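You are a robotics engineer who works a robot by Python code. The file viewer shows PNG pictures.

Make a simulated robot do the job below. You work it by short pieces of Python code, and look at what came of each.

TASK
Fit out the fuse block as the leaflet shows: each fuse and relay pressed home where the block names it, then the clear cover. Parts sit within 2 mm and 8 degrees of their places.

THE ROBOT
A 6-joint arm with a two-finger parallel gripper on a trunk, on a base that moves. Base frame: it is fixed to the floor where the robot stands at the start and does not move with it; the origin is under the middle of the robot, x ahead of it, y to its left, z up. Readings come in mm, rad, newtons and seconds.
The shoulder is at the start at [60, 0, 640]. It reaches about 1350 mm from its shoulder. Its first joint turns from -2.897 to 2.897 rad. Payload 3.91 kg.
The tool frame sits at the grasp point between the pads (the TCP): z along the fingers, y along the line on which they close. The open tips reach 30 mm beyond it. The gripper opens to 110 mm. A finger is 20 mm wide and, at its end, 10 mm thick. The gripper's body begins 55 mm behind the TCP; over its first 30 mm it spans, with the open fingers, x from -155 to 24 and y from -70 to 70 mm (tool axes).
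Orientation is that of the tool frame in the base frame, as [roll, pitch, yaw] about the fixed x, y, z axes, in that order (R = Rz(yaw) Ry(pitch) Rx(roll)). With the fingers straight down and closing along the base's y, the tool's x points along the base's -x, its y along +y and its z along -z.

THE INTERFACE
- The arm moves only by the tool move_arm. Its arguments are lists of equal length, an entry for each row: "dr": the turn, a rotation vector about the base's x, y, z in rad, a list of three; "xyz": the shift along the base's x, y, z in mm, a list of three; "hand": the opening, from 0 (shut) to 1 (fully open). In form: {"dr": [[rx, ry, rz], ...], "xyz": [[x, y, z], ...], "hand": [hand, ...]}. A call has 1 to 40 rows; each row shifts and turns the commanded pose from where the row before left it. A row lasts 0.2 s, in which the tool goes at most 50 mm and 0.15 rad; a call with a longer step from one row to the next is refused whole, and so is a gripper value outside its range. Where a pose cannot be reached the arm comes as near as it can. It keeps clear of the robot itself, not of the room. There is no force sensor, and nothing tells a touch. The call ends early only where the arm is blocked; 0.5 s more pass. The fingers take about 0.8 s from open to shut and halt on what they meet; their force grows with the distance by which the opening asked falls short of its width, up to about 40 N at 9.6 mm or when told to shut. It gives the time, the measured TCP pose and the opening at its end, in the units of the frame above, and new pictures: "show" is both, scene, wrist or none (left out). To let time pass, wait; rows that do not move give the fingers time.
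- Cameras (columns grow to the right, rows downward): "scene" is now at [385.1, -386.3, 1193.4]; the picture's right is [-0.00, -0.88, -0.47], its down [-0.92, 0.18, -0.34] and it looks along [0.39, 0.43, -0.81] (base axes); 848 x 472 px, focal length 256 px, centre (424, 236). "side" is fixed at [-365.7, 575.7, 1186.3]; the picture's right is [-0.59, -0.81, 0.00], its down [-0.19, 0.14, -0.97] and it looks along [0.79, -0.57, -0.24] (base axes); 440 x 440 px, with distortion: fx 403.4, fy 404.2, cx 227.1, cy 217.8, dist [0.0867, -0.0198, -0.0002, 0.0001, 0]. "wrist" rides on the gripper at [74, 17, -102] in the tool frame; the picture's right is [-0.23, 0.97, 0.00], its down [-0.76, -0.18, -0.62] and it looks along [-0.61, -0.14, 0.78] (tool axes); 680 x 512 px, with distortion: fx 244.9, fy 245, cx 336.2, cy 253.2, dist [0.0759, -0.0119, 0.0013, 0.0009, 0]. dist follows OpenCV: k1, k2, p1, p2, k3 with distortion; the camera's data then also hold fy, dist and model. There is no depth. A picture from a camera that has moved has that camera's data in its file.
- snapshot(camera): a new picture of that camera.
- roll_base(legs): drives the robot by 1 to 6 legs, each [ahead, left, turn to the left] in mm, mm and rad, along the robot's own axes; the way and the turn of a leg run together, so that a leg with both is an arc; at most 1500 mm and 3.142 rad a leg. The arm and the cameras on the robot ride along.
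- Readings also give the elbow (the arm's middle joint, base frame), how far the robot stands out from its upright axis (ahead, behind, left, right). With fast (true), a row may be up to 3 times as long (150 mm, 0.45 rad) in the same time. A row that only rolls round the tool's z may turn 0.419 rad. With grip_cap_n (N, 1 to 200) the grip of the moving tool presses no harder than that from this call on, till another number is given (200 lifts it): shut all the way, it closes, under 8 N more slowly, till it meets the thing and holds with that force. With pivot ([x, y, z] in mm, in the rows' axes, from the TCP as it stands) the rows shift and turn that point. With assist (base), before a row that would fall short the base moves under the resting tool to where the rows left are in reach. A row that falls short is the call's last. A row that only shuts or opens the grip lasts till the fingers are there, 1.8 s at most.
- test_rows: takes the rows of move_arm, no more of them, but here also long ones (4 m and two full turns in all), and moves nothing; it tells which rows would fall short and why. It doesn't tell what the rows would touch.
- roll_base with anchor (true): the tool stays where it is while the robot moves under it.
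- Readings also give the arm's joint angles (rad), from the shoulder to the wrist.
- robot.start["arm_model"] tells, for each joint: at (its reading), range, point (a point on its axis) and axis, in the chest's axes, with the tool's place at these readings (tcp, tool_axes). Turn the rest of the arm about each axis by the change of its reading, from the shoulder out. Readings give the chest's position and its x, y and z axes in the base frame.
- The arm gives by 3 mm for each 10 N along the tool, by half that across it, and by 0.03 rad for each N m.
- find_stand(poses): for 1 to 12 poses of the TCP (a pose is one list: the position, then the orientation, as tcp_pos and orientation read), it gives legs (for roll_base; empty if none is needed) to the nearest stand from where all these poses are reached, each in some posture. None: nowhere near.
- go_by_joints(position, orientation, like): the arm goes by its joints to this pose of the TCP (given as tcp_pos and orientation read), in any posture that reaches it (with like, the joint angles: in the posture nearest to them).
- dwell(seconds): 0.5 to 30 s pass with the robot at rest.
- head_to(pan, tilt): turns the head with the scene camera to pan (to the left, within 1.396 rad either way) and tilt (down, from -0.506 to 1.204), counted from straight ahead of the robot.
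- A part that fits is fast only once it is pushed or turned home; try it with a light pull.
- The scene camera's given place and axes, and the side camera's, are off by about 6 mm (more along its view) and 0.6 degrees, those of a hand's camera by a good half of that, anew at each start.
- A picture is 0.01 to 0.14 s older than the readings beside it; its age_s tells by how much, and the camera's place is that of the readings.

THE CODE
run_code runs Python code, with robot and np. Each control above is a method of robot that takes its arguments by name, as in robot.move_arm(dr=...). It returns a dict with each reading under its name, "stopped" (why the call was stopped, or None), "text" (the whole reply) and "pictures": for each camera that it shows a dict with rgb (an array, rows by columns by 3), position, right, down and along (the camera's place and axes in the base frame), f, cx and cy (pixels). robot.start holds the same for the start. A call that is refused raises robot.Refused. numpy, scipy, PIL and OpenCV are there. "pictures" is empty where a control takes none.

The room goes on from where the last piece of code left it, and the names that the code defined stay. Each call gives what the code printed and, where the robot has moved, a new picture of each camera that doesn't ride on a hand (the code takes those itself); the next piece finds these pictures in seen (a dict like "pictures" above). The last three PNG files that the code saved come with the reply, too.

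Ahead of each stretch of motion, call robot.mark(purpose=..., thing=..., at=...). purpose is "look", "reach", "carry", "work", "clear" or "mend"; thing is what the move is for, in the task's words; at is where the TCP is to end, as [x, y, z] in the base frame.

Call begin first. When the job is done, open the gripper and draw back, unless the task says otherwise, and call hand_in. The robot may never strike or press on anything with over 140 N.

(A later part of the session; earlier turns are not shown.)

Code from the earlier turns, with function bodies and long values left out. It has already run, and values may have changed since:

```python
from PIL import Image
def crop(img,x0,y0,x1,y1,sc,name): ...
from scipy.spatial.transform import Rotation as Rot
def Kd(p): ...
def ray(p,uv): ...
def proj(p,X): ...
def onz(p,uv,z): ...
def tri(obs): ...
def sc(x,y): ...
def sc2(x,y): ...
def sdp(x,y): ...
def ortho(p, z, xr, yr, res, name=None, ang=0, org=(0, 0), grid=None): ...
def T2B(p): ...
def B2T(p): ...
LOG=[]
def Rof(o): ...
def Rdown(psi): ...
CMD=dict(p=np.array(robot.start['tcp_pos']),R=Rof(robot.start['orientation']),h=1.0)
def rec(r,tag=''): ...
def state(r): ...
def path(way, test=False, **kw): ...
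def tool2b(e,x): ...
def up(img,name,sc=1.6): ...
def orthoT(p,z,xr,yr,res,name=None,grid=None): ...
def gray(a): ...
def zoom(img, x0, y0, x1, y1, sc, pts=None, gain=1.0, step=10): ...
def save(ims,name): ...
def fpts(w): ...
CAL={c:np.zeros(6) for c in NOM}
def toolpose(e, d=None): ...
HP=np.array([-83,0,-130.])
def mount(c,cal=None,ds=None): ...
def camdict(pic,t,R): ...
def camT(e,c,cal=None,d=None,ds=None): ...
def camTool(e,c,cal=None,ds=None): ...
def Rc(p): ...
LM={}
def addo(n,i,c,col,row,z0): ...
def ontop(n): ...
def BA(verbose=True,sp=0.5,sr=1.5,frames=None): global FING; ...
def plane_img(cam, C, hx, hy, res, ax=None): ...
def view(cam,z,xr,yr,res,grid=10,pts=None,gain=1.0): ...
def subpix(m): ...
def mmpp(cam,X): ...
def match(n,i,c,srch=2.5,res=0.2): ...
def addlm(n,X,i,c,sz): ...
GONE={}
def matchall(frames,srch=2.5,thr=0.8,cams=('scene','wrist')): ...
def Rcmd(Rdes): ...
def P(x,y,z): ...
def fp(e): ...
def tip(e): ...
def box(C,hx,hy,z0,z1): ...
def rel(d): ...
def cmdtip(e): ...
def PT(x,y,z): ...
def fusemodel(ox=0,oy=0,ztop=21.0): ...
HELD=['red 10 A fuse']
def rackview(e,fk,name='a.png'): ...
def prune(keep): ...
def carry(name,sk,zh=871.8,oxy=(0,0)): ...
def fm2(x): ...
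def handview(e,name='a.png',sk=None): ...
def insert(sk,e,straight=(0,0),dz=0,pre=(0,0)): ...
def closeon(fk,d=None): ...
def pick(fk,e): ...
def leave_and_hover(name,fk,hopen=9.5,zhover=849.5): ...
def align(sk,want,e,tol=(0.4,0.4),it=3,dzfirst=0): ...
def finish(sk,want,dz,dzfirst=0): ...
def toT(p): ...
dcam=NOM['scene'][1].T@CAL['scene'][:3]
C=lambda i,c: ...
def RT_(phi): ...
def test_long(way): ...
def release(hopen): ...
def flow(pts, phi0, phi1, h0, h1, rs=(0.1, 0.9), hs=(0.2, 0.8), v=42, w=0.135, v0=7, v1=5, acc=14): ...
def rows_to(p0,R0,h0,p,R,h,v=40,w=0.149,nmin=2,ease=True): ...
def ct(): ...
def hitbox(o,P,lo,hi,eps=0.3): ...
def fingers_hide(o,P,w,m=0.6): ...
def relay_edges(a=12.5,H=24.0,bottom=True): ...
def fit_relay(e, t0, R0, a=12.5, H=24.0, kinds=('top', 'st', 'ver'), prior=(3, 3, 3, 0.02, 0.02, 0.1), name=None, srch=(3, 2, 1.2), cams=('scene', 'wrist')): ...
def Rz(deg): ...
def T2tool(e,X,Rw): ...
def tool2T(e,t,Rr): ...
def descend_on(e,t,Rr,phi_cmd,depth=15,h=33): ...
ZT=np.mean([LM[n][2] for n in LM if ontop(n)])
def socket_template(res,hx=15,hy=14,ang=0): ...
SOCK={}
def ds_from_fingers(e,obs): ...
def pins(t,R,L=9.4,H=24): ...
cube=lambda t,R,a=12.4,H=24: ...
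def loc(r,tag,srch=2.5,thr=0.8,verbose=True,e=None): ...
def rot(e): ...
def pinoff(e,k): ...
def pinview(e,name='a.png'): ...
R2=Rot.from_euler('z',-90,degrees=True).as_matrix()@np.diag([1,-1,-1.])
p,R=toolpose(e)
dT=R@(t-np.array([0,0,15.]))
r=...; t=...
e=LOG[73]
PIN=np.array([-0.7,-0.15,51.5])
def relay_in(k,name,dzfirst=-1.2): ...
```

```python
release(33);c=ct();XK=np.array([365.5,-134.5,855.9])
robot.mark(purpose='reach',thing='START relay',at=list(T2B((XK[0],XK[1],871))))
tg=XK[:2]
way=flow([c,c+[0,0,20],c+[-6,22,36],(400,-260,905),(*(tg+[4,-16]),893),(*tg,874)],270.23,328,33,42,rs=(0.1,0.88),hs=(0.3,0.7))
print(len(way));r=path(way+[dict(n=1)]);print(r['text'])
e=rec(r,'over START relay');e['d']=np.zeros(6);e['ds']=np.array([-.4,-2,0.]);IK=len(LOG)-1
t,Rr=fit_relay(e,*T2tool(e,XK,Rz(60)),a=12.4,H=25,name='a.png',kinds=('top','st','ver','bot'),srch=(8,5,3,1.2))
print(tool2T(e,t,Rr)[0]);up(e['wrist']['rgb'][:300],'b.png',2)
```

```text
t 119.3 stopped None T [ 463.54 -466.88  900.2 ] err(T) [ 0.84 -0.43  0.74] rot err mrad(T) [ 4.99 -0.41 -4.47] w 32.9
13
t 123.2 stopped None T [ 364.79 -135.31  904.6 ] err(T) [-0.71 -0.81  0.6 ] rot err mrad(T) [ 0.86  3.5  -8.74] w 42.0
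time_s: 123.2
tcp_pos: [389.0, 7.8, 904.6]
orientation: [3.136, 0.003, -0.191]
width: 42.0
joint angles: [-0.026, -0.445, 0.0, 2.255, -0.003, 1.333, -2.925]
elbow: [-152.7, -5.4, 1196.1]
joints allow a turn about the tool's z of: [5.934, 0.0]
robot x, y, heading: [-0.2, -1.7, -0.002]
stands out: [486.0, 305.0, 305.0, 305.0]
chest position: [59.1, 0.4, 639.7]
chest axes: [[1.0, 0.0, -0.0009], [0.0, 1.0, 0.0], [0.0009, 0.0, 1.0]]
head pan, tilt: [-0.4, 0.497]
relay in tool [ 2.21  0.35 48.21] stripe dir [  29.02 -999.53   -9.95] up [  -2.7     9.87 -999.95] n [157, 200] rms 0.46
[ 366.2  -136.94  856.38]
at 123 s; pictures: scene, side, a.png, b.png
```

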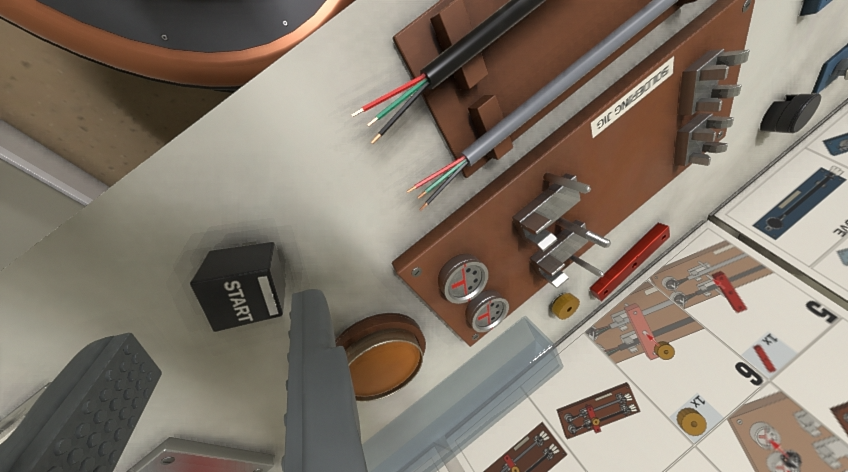

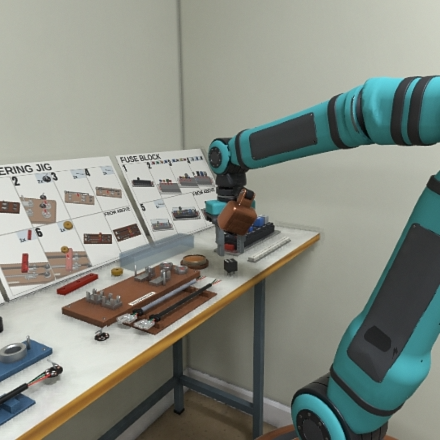

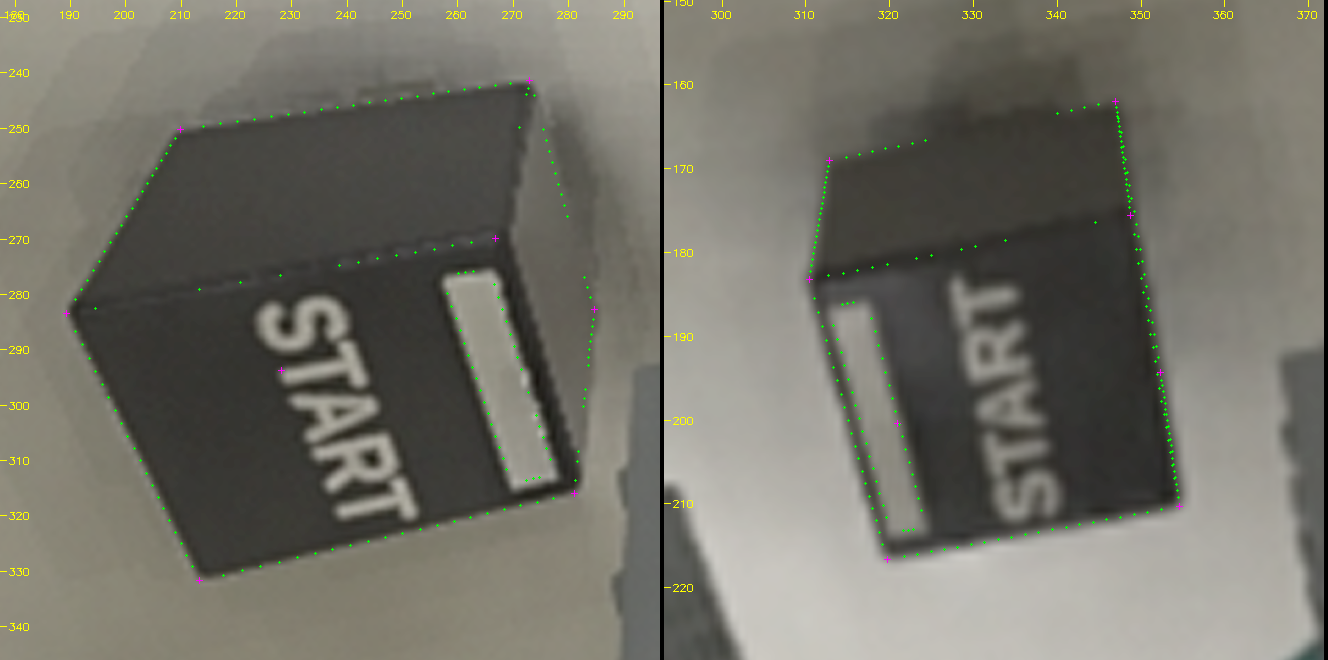

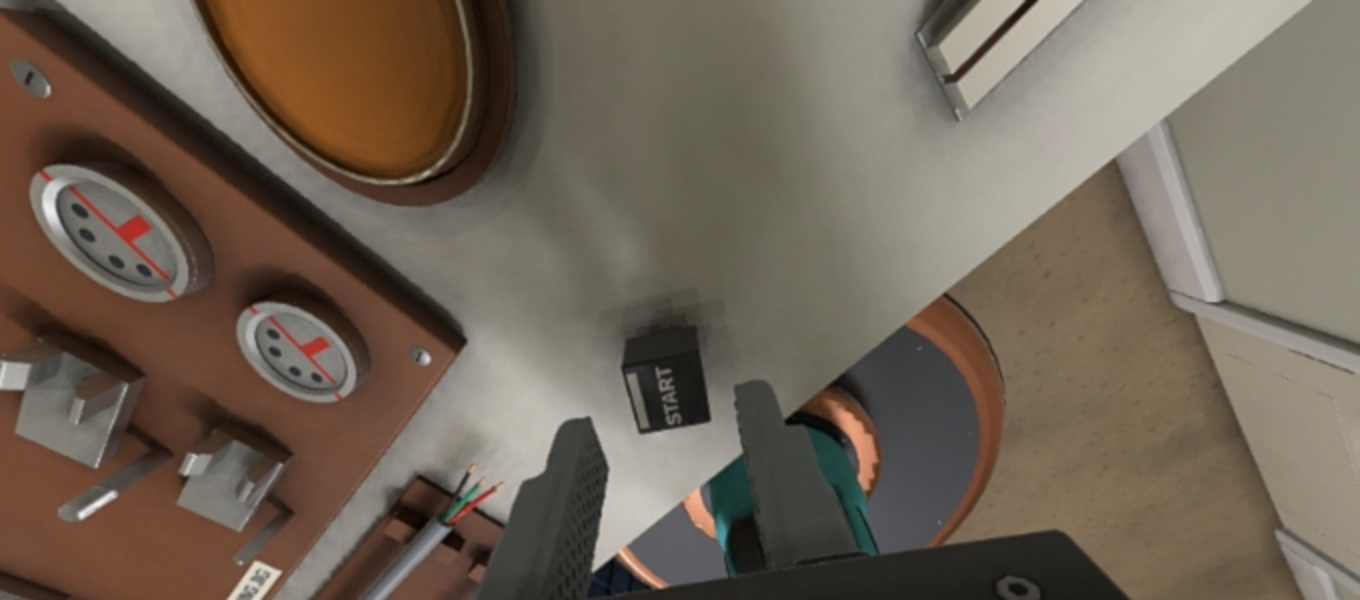

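```python
p,R=toolpose(e);dT=R@(t-np.array([0,0,15.3]))
r=path([dict(p=rel(dT*[.8,.8,.3]),R=RT_(326.6),h=38),dict(p=rel(dT*[1,1,.8]),h=33),dict(p=rel(dT),h=32),dict(n=1)])
def rec0(r,tag): 
    e=rec(r,tag);e['d']=np.zeros(6);e['ds']=LOG[-2]['ds'].copy();return e
e=rec0(r,'down START')
t,Rr=fit_relay(e,(0,0,16),R2,a=12.4,H=25,kinds=('top','st','ver','bot'),srch=(6,3,1.2),prior=(3,3,3,.01,.01,.03),name='b.png')
if abs(t[1])<1.6 and abs(t[0])<2.5:
    r=path([dict(h=0)]);e=rec0(r,'closed START')
    t,Rr=fit_relay(e,t*[1,0,1],R2,a=12.4,H=25,kinds=('top','st','ver','bot'),srch=(3,2,1.2),prior=(3,3,3,.01,.01,.02))
    if 23<r['width']<26:
        HELD[0]='START relay';c=ct();S_=SOCK[0]
        robot.mark(purpose='carry',thing='START relay',at=list(T2B((S_[0],S_[1],900.5))))
        tg=np.array([S_[0]+0.1,S_[1]-0.3+t[0]])
        way=flow([c,c+[0,0,24],c+[6,-25,58],(425,-300,912),(*(tg+[-5,14]),909),(*tg,897),(*tg,884.2+(t[2]-16.6))],326.6,270.23,0,0,rs=(0.12,0.8))
        print(len(way));r=path(way+[dict(n=1)])
        LOG[-1]['ds']=np.zeros(3)
        e=loc(r,'over START',srch=3.5)
        t,Rr=fit_relay(e,t,R2,a=12.4,H=25,kinds=('top','st','ver','bot'),srch=(3,2,1.2),prior=(3,3,3,.01,.01,.02),name='a.png')
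        PIN=t+[-0.1,-0.15,36];print(pinoff(e,0));pinview(e,'c.png')
```

```text
t 124.3 stopped None T [ 365.58 -137.13  871.7 ] err(T) [-1.41 -1.05  0.62] rot err mrad(T) [ 0.43  2.75 -0.31] w 32.6
relay in tool [ 1.12 -0.97 15.47] stripe dir [  22.26 -999.64  -15.02] up [  14.65   15.35 -999.77] n [115, 207] rms 0.45
t 124.9 stopped None T [ 365.47 -136.87  871.7 ] err(T) [-1.52 -0.79  0.62] rot err mrad(T) [ 0.43  2.75 -0.31] w 25.1
relay in tool [ 1.3   0.14 15.48] stripe dir [  12.15 -999.69  -21.95] up [  11.69   22.09 -999.69] n [98, 158] rms 0.47
14
t 128.8 stopped None T [ 463.24 -430.54  914.8 ] err(T) [ 0.76 -2.44  1.72] rot err mrad(T) [ 4.99  1.59 -3.47] w 25.1
#81 over START n [6, 5] rms 0.25 d [-0.95  0.13 -0.21 -0.2  -2.38  2.78  0.03  1.27 -0.16] 
   tip [ 462.25 -430.38  884.59] rot [0.79 1.21 4.33] cmdtip [ 462.48 -428.09  883.08]
relay in tool [ 1.04  0.17 15.59] stripe dir [   7.3  -999.54  -29.39] up [   9.96   29.46 -999.52] n [111, 129] rms 0.52
[-0.18 -2.22  3.44]
at 129 s; pictures: scene, side, b.png, a.png, c.png
```

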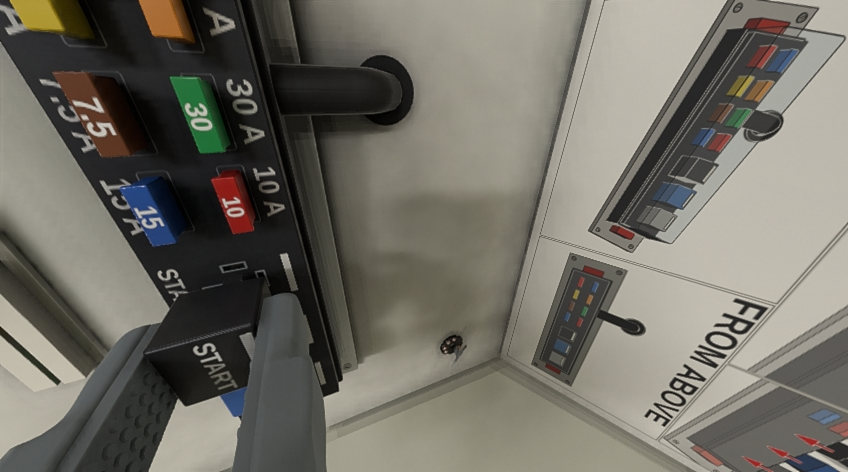

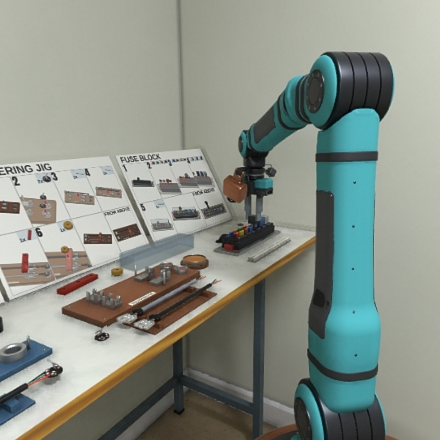

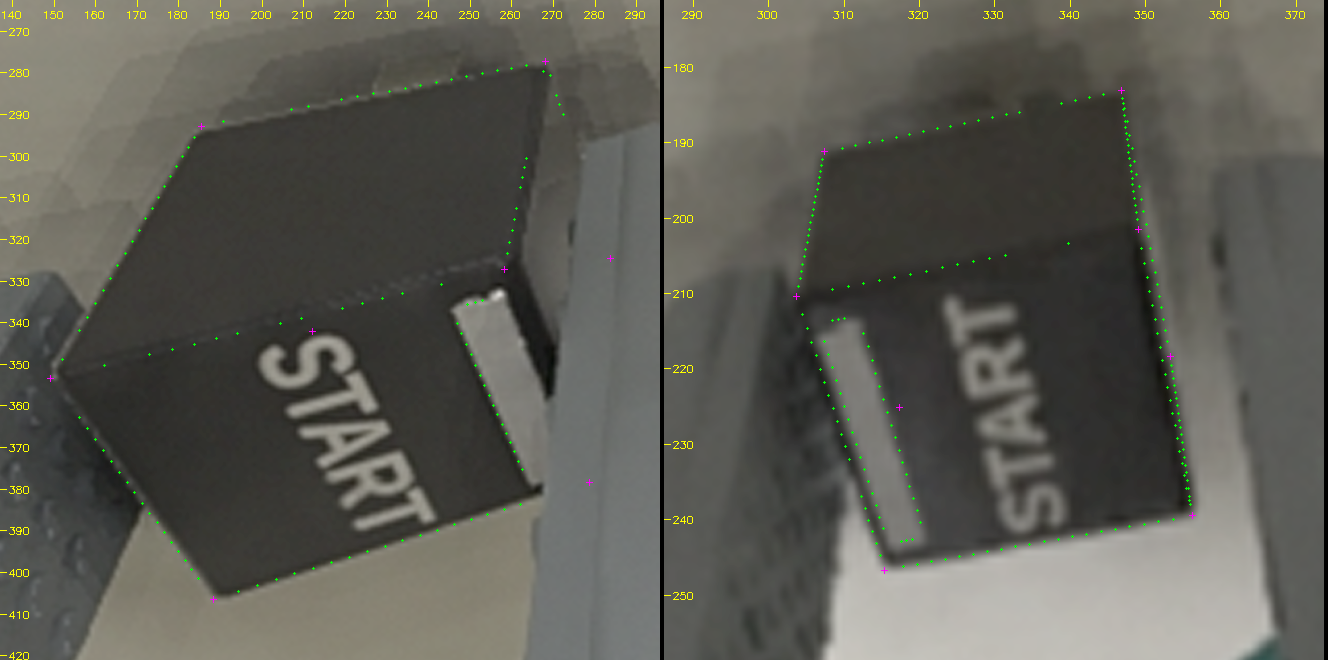

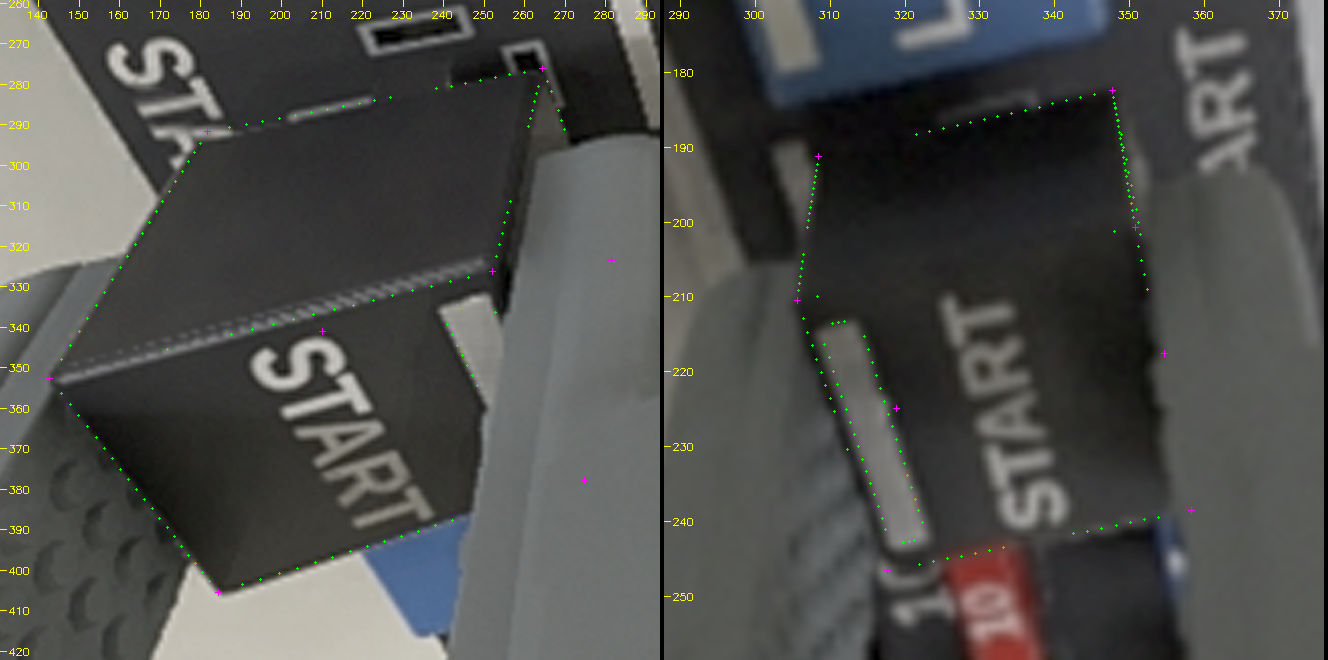

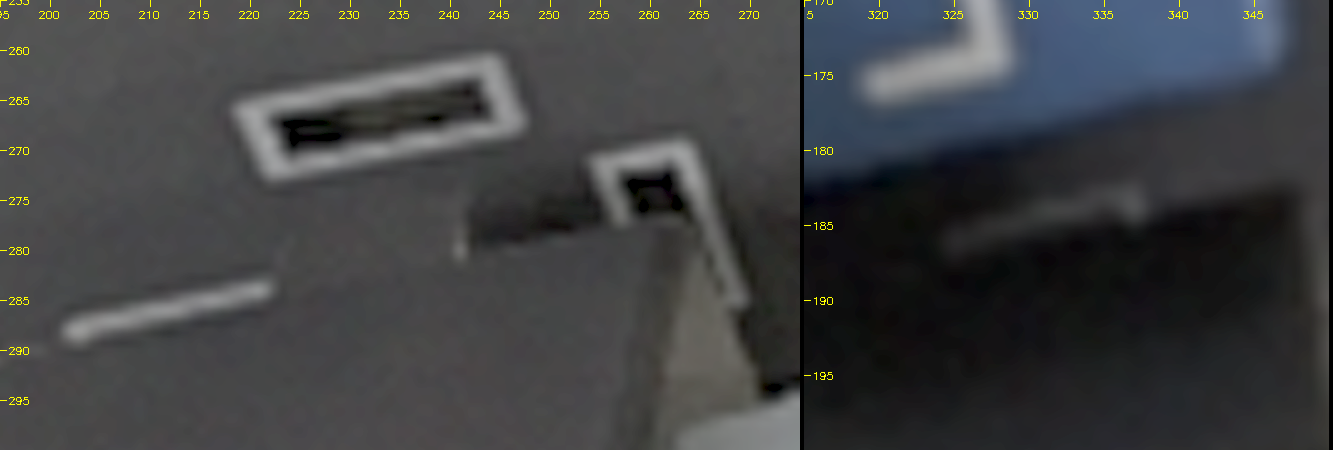

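```python
r=path([dict(p=rel((0.1,1.2,-1.6))),dict(n=2)]);e=loc(r,'align START',verbose=False);print(' off',pinoff(e,0),'act-cmd',tip(e)-cmdtip(e))
print(relay_in(0,'START relay',dzfirst=0))
```

```text
t 129.5 stopped None T [ 463.31 -429.27  913.1 ] err(T) [ 0.72 -2.38  1.62] rot err mrad(T) [ 4.99  1.59 -3.47] w 25.1
 off [ 0.98 -0.23  1.59] act-cmd [ 0.83 -1.51  1.26]
t 130.2 stopped None T [ 462.86 -429.31  912.7 ] err(T) [ 1.11 -2.62  1.22] rot err mrad(T) [ 4.99  1.59 -3.47] w 25.1
 off [ 0.52 -0.22  1.21] act-cmd [ 1.21 -1.7   0.88]
t 131.5 stopped None T [ 462.22 -427.66  908.  ] err(T) [ 0.78 -1.1   4.73] rot err mrad(T) [-6.99 -4.64 -0.43] w 25.1
 in [-0.46  0.15 -3.62] act-cmd [ 0.42 -1.19  4.25]
t 132.8 stopped None T [ 461.83 -427.83  900.4 ] err(T) [ 0.39 -1.27 10.13] rot err mrad(T) [-5.   -2.63 -3.45] w 25.1
 home [ -0.31   0.04 -11.06] act-cmd [ 0.6  -1.34  9.81]
relay in tool [ 1.34  0.37 15.87] stripe dir [  -0.39 -999.65  -26.32] up [  -3.22   26.32 -999.65] n [104, 138] rms 0.58
top over block [-0.74 -0.02 24.65]
True
at 133 s; pictures: scene, side, b.png, a.png
```

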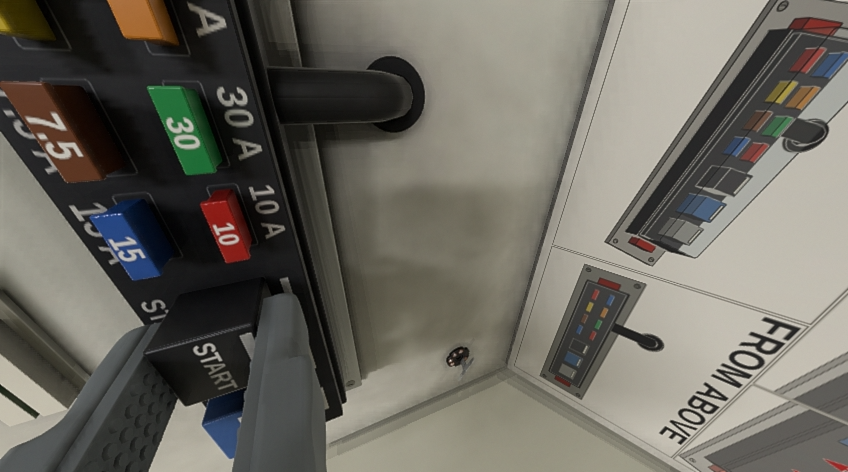

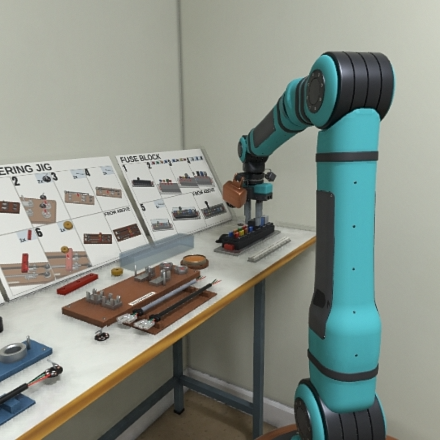

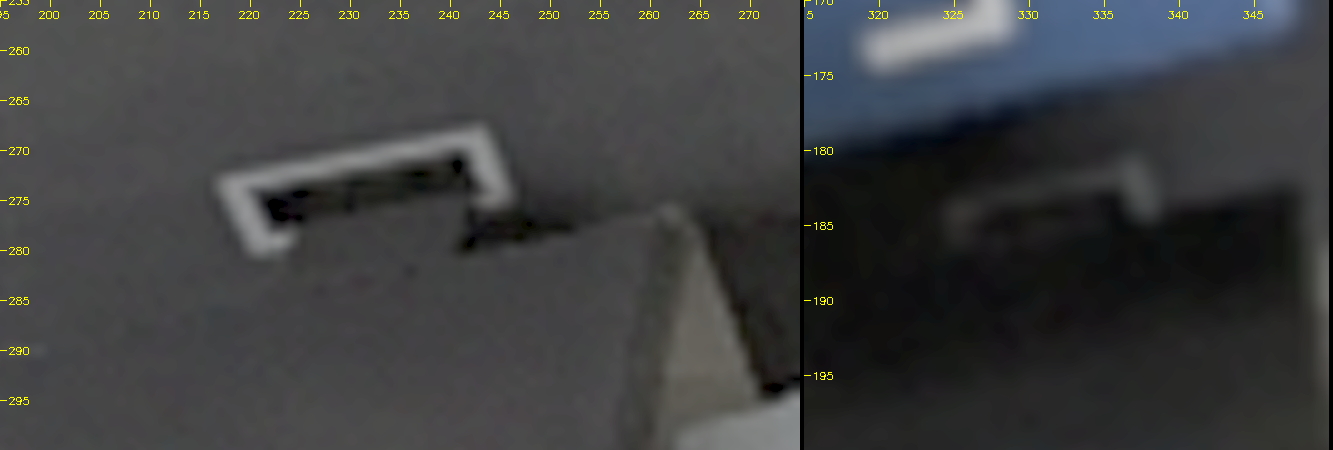

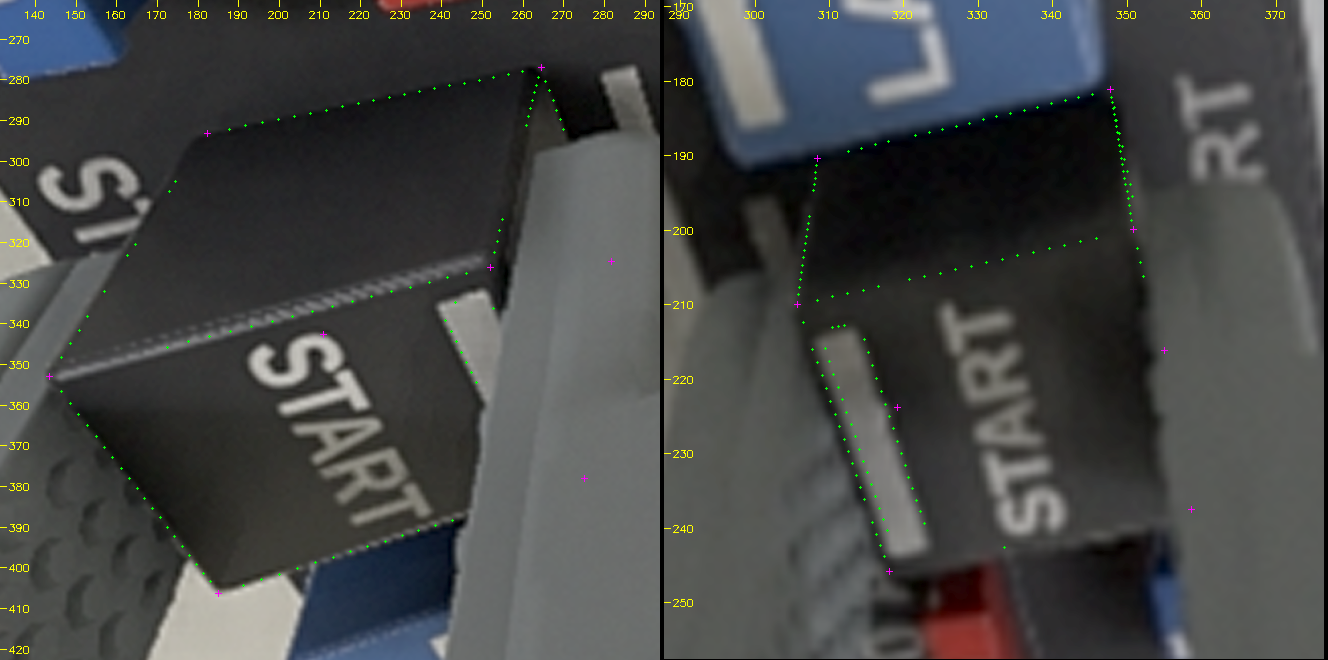

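```python
save([zoom(LOG[60]['scene']['rgb'],450,0,670,180,3.4,None,1.0,20),zoom(LOG[57]['scene']['rgb'],560,0,780,260,3,None,1.0,20)],'a.png')
save([zoom(LOG[IK]['scene']['rgb'],350,300,590,472,3.6,None,1.0,20),zoom(LOG[2]['scene']['rgb'],460,0,600,120,4.5,None,1.0,20)],'b.png')
# leaflet, rectified on its plane
L0=tri([(C(26,'scene'),(569.5,169.5)),(C(60,'scene'),(580,203.5)),(C(57,'scene'),(650,255))]);print(L0)
im=Image.fromarray(LOG[34]['scene']['rgb']).crop((540,10,848,400)).rotate(90,expand=True);im.resize((im.width*3,im.height*3),Image.BICUBIC).save('c.png')
```

```text
(array([ 667.93, -310.04,  832.49]), [0.32, 0.35, 0.26])
at 133 s; pictures: a.png, b.png, c.png
```

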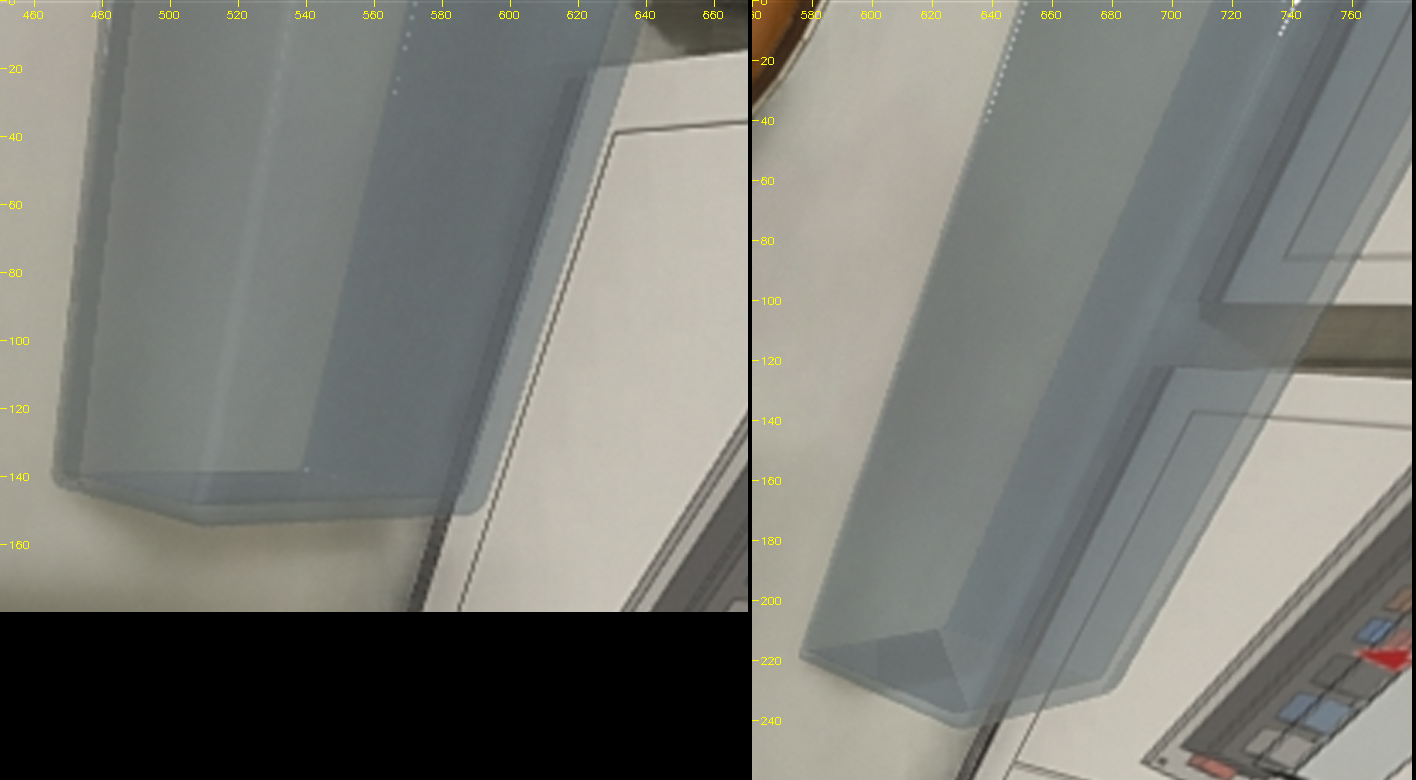

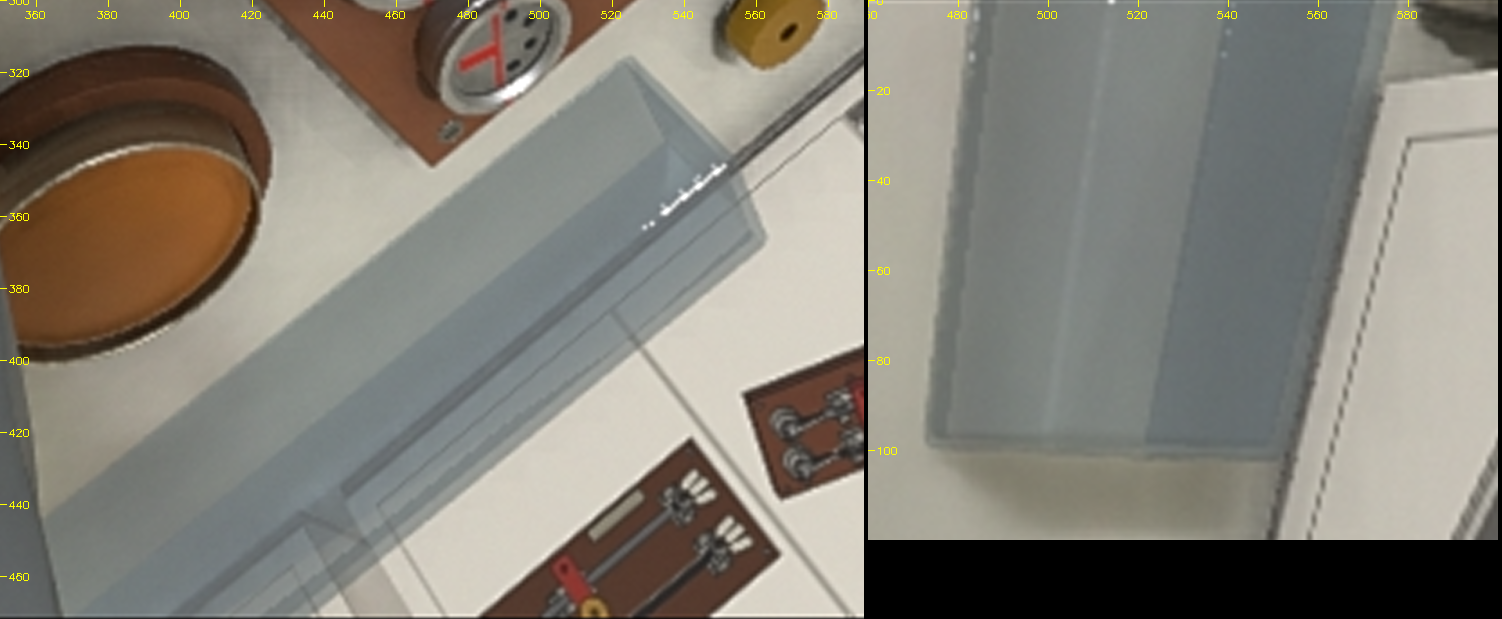

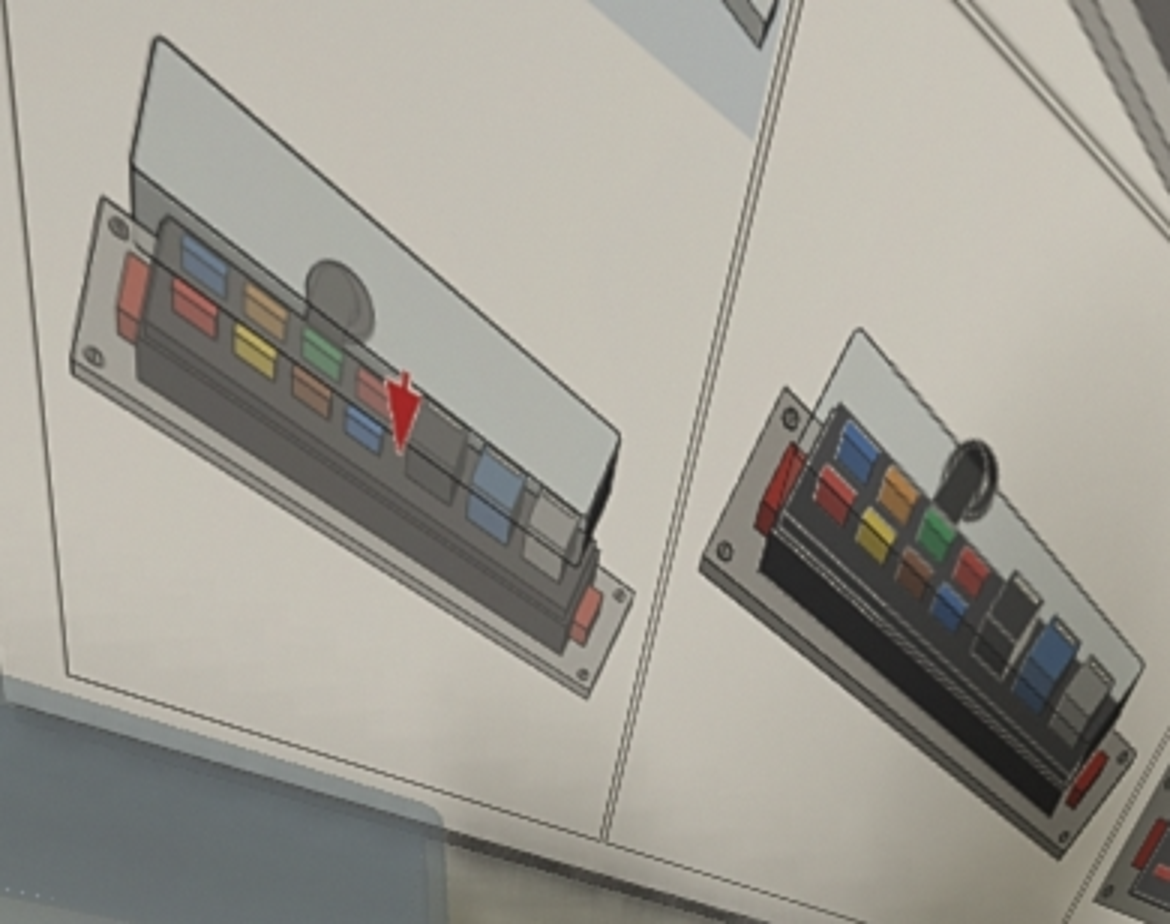

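```python
for nm,ob in dict(fb=[(60,(465.5,143.5)),(57,(575.5,218.5)),(2,(472.5,99.5))],ft=[(60,(509,154.7)),(57,(629,243))],bt=[(60,(592,150.5)),(57,(681,229.5))],ibb=[(60,(539.5,138.5)),(57,(622,209.5))]).items():
    print(nm,tri([(C(i,'scene'),uv) for i,uv in ob]))
print('left fb',onz(C(IK,'scene'),(524.5,315),820.5),'left bt',onz(C(IK,'scene'),(563,366),858))
save([zoom(LOG[32]['scene']['rgb'],60,190,300,310,5,None,1.8,20)],'a.png')
save([zoom(LOG[4]['scene']['rgb'],385,110,600,200,6,None,1.8,20)],'b.png')
save([zoom(LOG[67]['scene']['rgb'],240,170,350,340,5,None,1.8,10),zoom(LOG[16]['wrist']['rgb'],50,110,220,200,5,None,1.8,10)],'c.png')
```

```text
fb (array([ 572.79, -263.98,  818.39]), [0.4, 0.53, 0.14])
ft (array([ 573.42, -264.17,  856.25]), [0.03, 0.03])
bt (array([ 629.96, -265.7 ,  856.21]), [0.06, 0.06])
ibb (array([ 630.02, -265.13,  816.73]), [1.03, 1.03])
left fb [579.5  -27.65 820.5 ] left bt [633.12 -29.36 858.  ]
at 133 s; pictures: a.png, b.png, c.png
```

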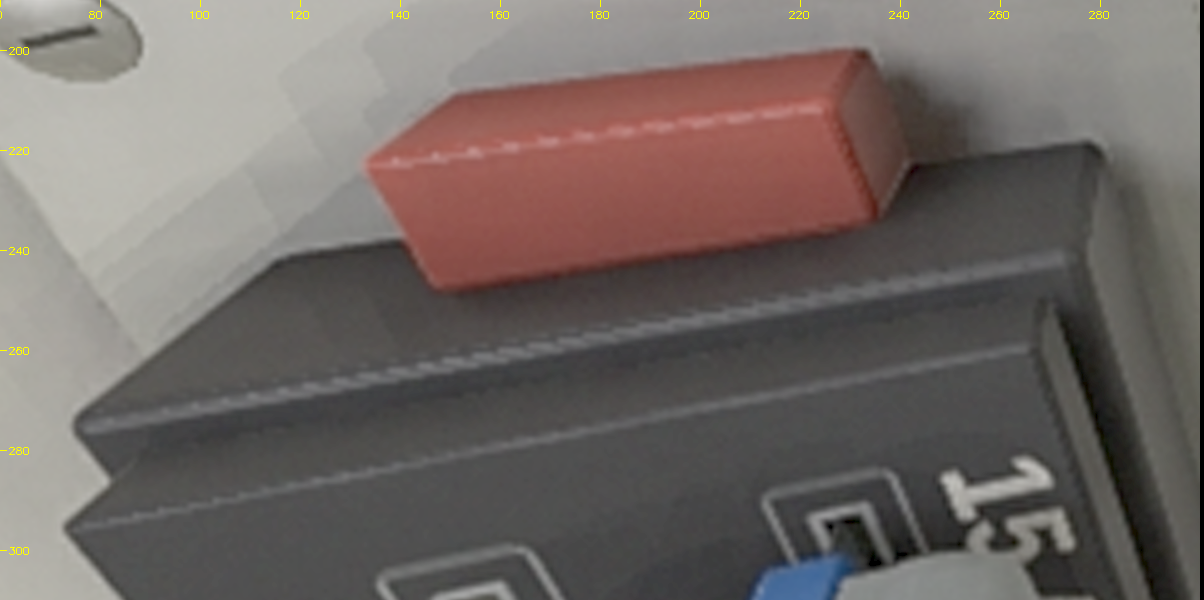

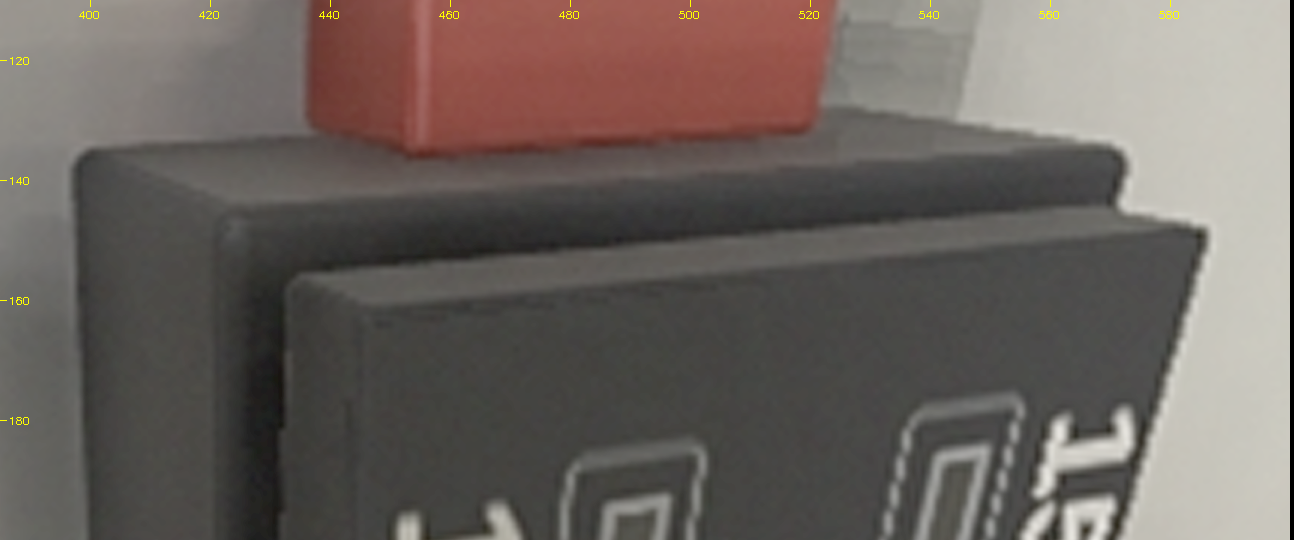

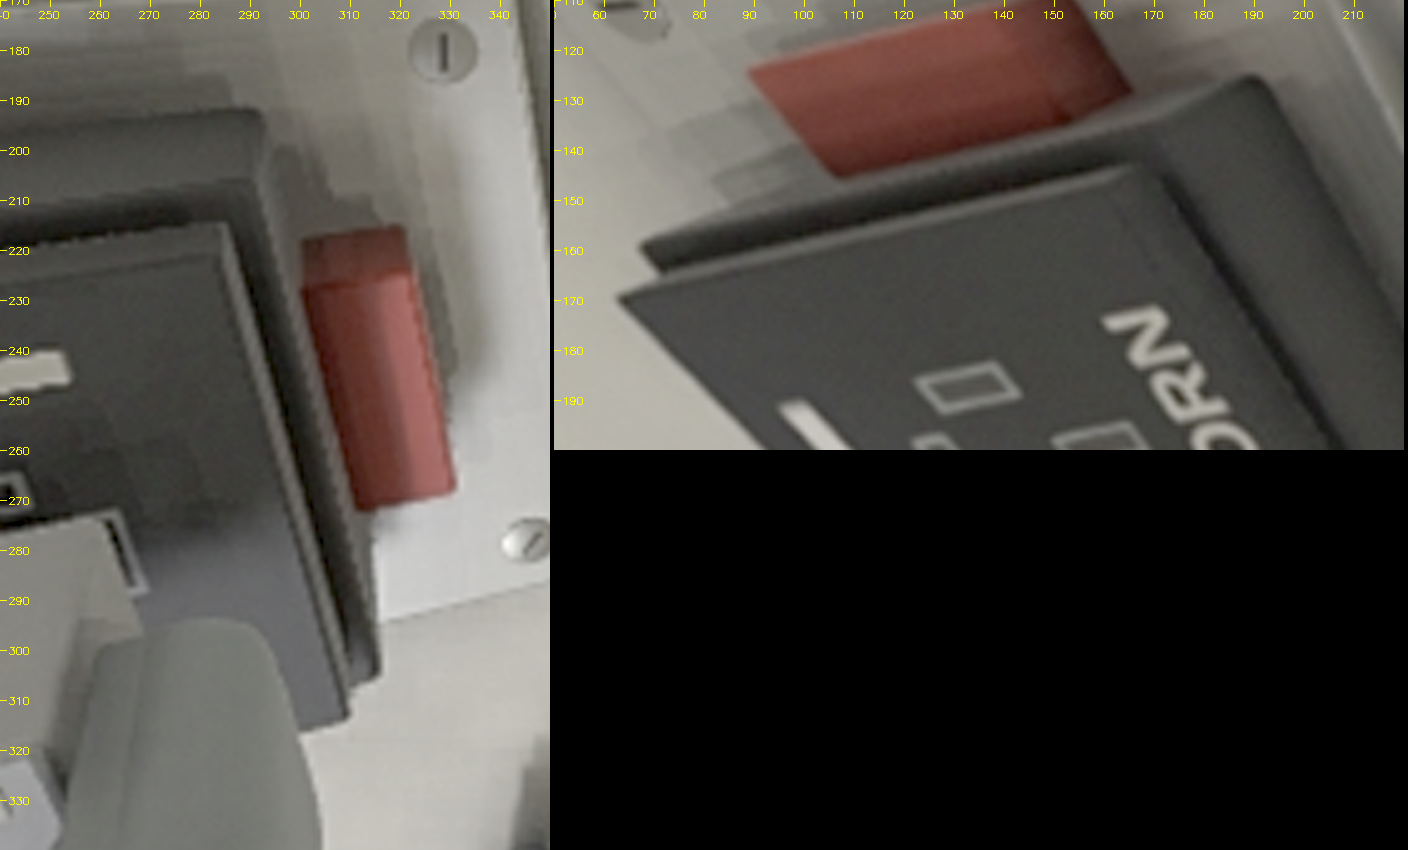

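```python
def T3(ob): return tri([(C(i,c),uv) for i,c,uv in ob])
print('top LF',T3([(32,'scene',(72.6,295.2)),(4,'scene',(444.5,161.5))]),onz(C(32,'scene'),(72.6,295.2),ZT),onz(C(4,'scene'),(444.5,161.5),ZT))
print('top LB',T3([(32,'scene',(267.5,259.2)),(4,'scene',(587,147.7))]),onz(C(32,'scene'),(267.5,259.2),ZT),onz(C(4,'scene'),(587,147.7),ZT))
print('step foot LF',T3([(32,'scene',(89,279.5)),(4,'scene',(432.5,155.5))]),'LB',T3([(32,'scene',(269.5,249.5)),(4,'scene',(571.5,144.3))]))
print('shoulder LF',T3([(32,'scene',(73.5,275)),(4,'scene',(421,145))]),'LB',T3([(32,'scene',(277.5,241)),(4,'scene',(574,134))]))
print('top RB',T3([(67,'scene',(284.7,220)),(16,'wrist',(62,169.5))]),onz(C(67,'scene'),(284.7,220),ZT),onz(C(16,'wrist'),(62,169.5),ZT))
print('top RF',T3([(67,'scene',(310,313.5)),(16,'wrist',(159,146.5))]),onz(C(67,'scene'),(310,313.5),ZT),onz(C(16,'wrist'),(159,146.5),ZT))
print('shoulder RB',T3([(67,'scene',(291.5,205)),(16,'wrist',(66.5,159))]),'RF',T3([(67,'scene',(316.5,305.5)),(16,'wrist',(171,137))]))
print('latch top',T3([(32,'scene',(132.5,222)),(4,'scene',(455,98))]))
```

```text
top LF (array([ 436.06, -292.49,  858.83]), [0.15, 0.15]) [ 436.63 -292.25  859.57] [ 435.62 -292.16  859.57]
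top LB (array([ 487.7 , -292.28,  859.1 ]), [0.23, 0.23]) [ 487.82 -292.28  859.57] [ 486.86 -291.93  859.57]
step foot LF (array([ 436.08, -292.25,  851.26]), [0.0, 0.0]) LB (array([ 487.92, -291.94,  852.84]), [0.01, 0.01])
shoulder LF (array([ 433.05, -289.74,  850.5 ]), [0.36, 0.36]) LB (array([ 490.94, -289.46,  850.63]), [0.49, 0.49])
top RB (array([ 488.54, -523.86,  858.73]), [0.2, 0.2]) [ 488.89 -524.17  859.57] [ 487.63 -523.78  859.57]
top RF (array([ 437.19, -524.03,  858.89]), [0.2, 0.2]) [ 437.76 -523.92  859.57] [ 436.68 -524.32  859.57]
shoulder RB (array([ 491.48, -526.76,  850.03]), [0.29, 0.29]) RF (array([ 434.36, -526.35,  850.86]), [0.47, 0.47])
latch top (array([ 448.08, -278.28,  840.8 ]), [0.17, 0.17])
at 133 s; pictures: none, as the robot has not moved
```

```python
print('leaflet',T3([(34,'scene',(835,62)),(60,'scene',(819,66))]),T3([(2,'scene',(724,169.5)),(3,'scene',(697,146))]))
print(T3([(60,'scene',(819,66)),(2,'scene',(684,44.5))]),T3([(60,'scene',(736,277)),(2,'scene',(651,187)),(57,'scene',(787,326.5))]))
CV=np.array([604.7,-146.6,856.3]);ACV=-1.6
def coverpts(X,Rw,a=28.3,b=118.3,H=37.5): return np.array([[i*a,j*b,k] for j in(1,-1) for i in(-1,1) for k in(0,-H)])@Rw.T+X
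def simcam(c,tipp,phi):
    t,R=mount(c,None,np.zeros(3));Rt=Rdown(np.radians(phi));p=np.array(tipp)+[0,0,30];return camdict(LOG[0][c],p+Rt@t,Rt@R)
for z in(925,900,836):
    for c in('scene','wrist'): print(z,c,np.round(proj(simcam(c,(*CV[:2],z),268.4),coverpts(CV,Rz(ACV)))).astype(int).tolist())
```

```text
leaflet (array([ 727.73, -226.09,  890.77]), [0.17, 0.17]) (array([-506.24, -139.62, 1316.32]), [35.8, 35.8])
(array([ 705.72, -227.01,  896.73]), [0.36, 0.36]) (array([ 707.45, -333.74,  913.41]), [0.26, 0.99, 1.22])
925 scene [[27, -86], [104, -35], [245, -49], [258, -14], [262, 385], [267, 345], [340, 359], [335, 325]]
925 wrist [[383, 270], [379, 249], [334, 278], [334, 257], [335, -83], [335, -57], [228, -42], [248, -25]]
900 scene [[-70, -151], [59, -65], [230, -87], [250, -35], [257, 419], [264, 371], [345, 387], [338, 347]]
900 wrist [[387, 286], [382, 262], [333, 294], [334, 270], [335, -107], [335, -73], [209, -58], [235, -36]]
836 scene [[-3744, -2597], [-294, -300], [83, -470], [203, -158], [238, 561], [251, 466], [361, 496], [350, 424]]
836 wrist [[401, 344], [392, 307], [333, 352], [333, 315], [334, -242], [335, -145], [108, -142], [180, -82]]
at 133 s; pictures: none, as the robot has not moved
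```

```python
release(33)
robot.mark(purpose='look',thing='clear cover',at=list(CMD['p']))
r=robot.head_to(pan=0.0,tilt=0.0);print(r['head pan, tilt'])
e=rec(r,'head2');I2=len(LOG)-1;e['d']=np.zeros(6);e['ds']=np.zeros(3);e['hp']=2
N2=(e['R'].T@(e['scene']['position']-e['p']),e['R'].T@Rc(e['scene']));print(N2)
M2=[N2[0]+N2[1]@dcam,N2[1]@Rot.from_rotvec(CAL['scene'][3:]*1e-3).as_matrix()];print(M2)
def mount_e(e,c,cal,ds):
    if c=='scene' and e.get('hp')==2:
        Q=Rot.from_rotvec(ds*1e-3).as_matrix();return HP+Q@(M2[0]-HP),Q@M2[1]
    return mount(c,cal,ds)
def camT(e,c,cal=None,d=None,ds=None):
    t,R=mount_e(e,c,cal,e['ds'] if ds is None else ds);p,Rt=toolpose(e,d);return camdict(e[c],p+Rt@t,Rt@R)
def camTool(e,c,cal=None,ds=None):
    t,R=mount_e(e,c,cal,e['ds'] if ds is None else ds);return camdict(e[c],t,R)
save(view(C(I2,'scene'),ZT,(415,510),(-400,-255),0.13,pts=[LM[n] for n in LM if n[:2] in('lb','lf')]+[(436.1,-292.2),(487.8,-292.2)],gain=1.3),'a.png')
up(e['wrist']['rgb'][:300],'b.png',2)
```

```text
t 134.1 stopped None T [ 461.53 -425.88  900.9 ] err(T) [0.08 0.68 1.12] rot err mrad(T) [ 4.99 -0.41 -2.47] w 32.8
[0.0, 0.0]
(array([-110.  ,   -0.99,  -31.39]), array([[ 0.,  1.,  0.],
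       [-1.,  0.,  0.],
       [ 0., -0.,  1.]]))
[array([-113.  ,   -5.38,  -47.23]), array([[-0.,  1.,  0.],
       [-1., -0., -0.],
       [-0., -0.,  1.]])]
at 135 s; pictures: scene, side, a.png, b.png
```

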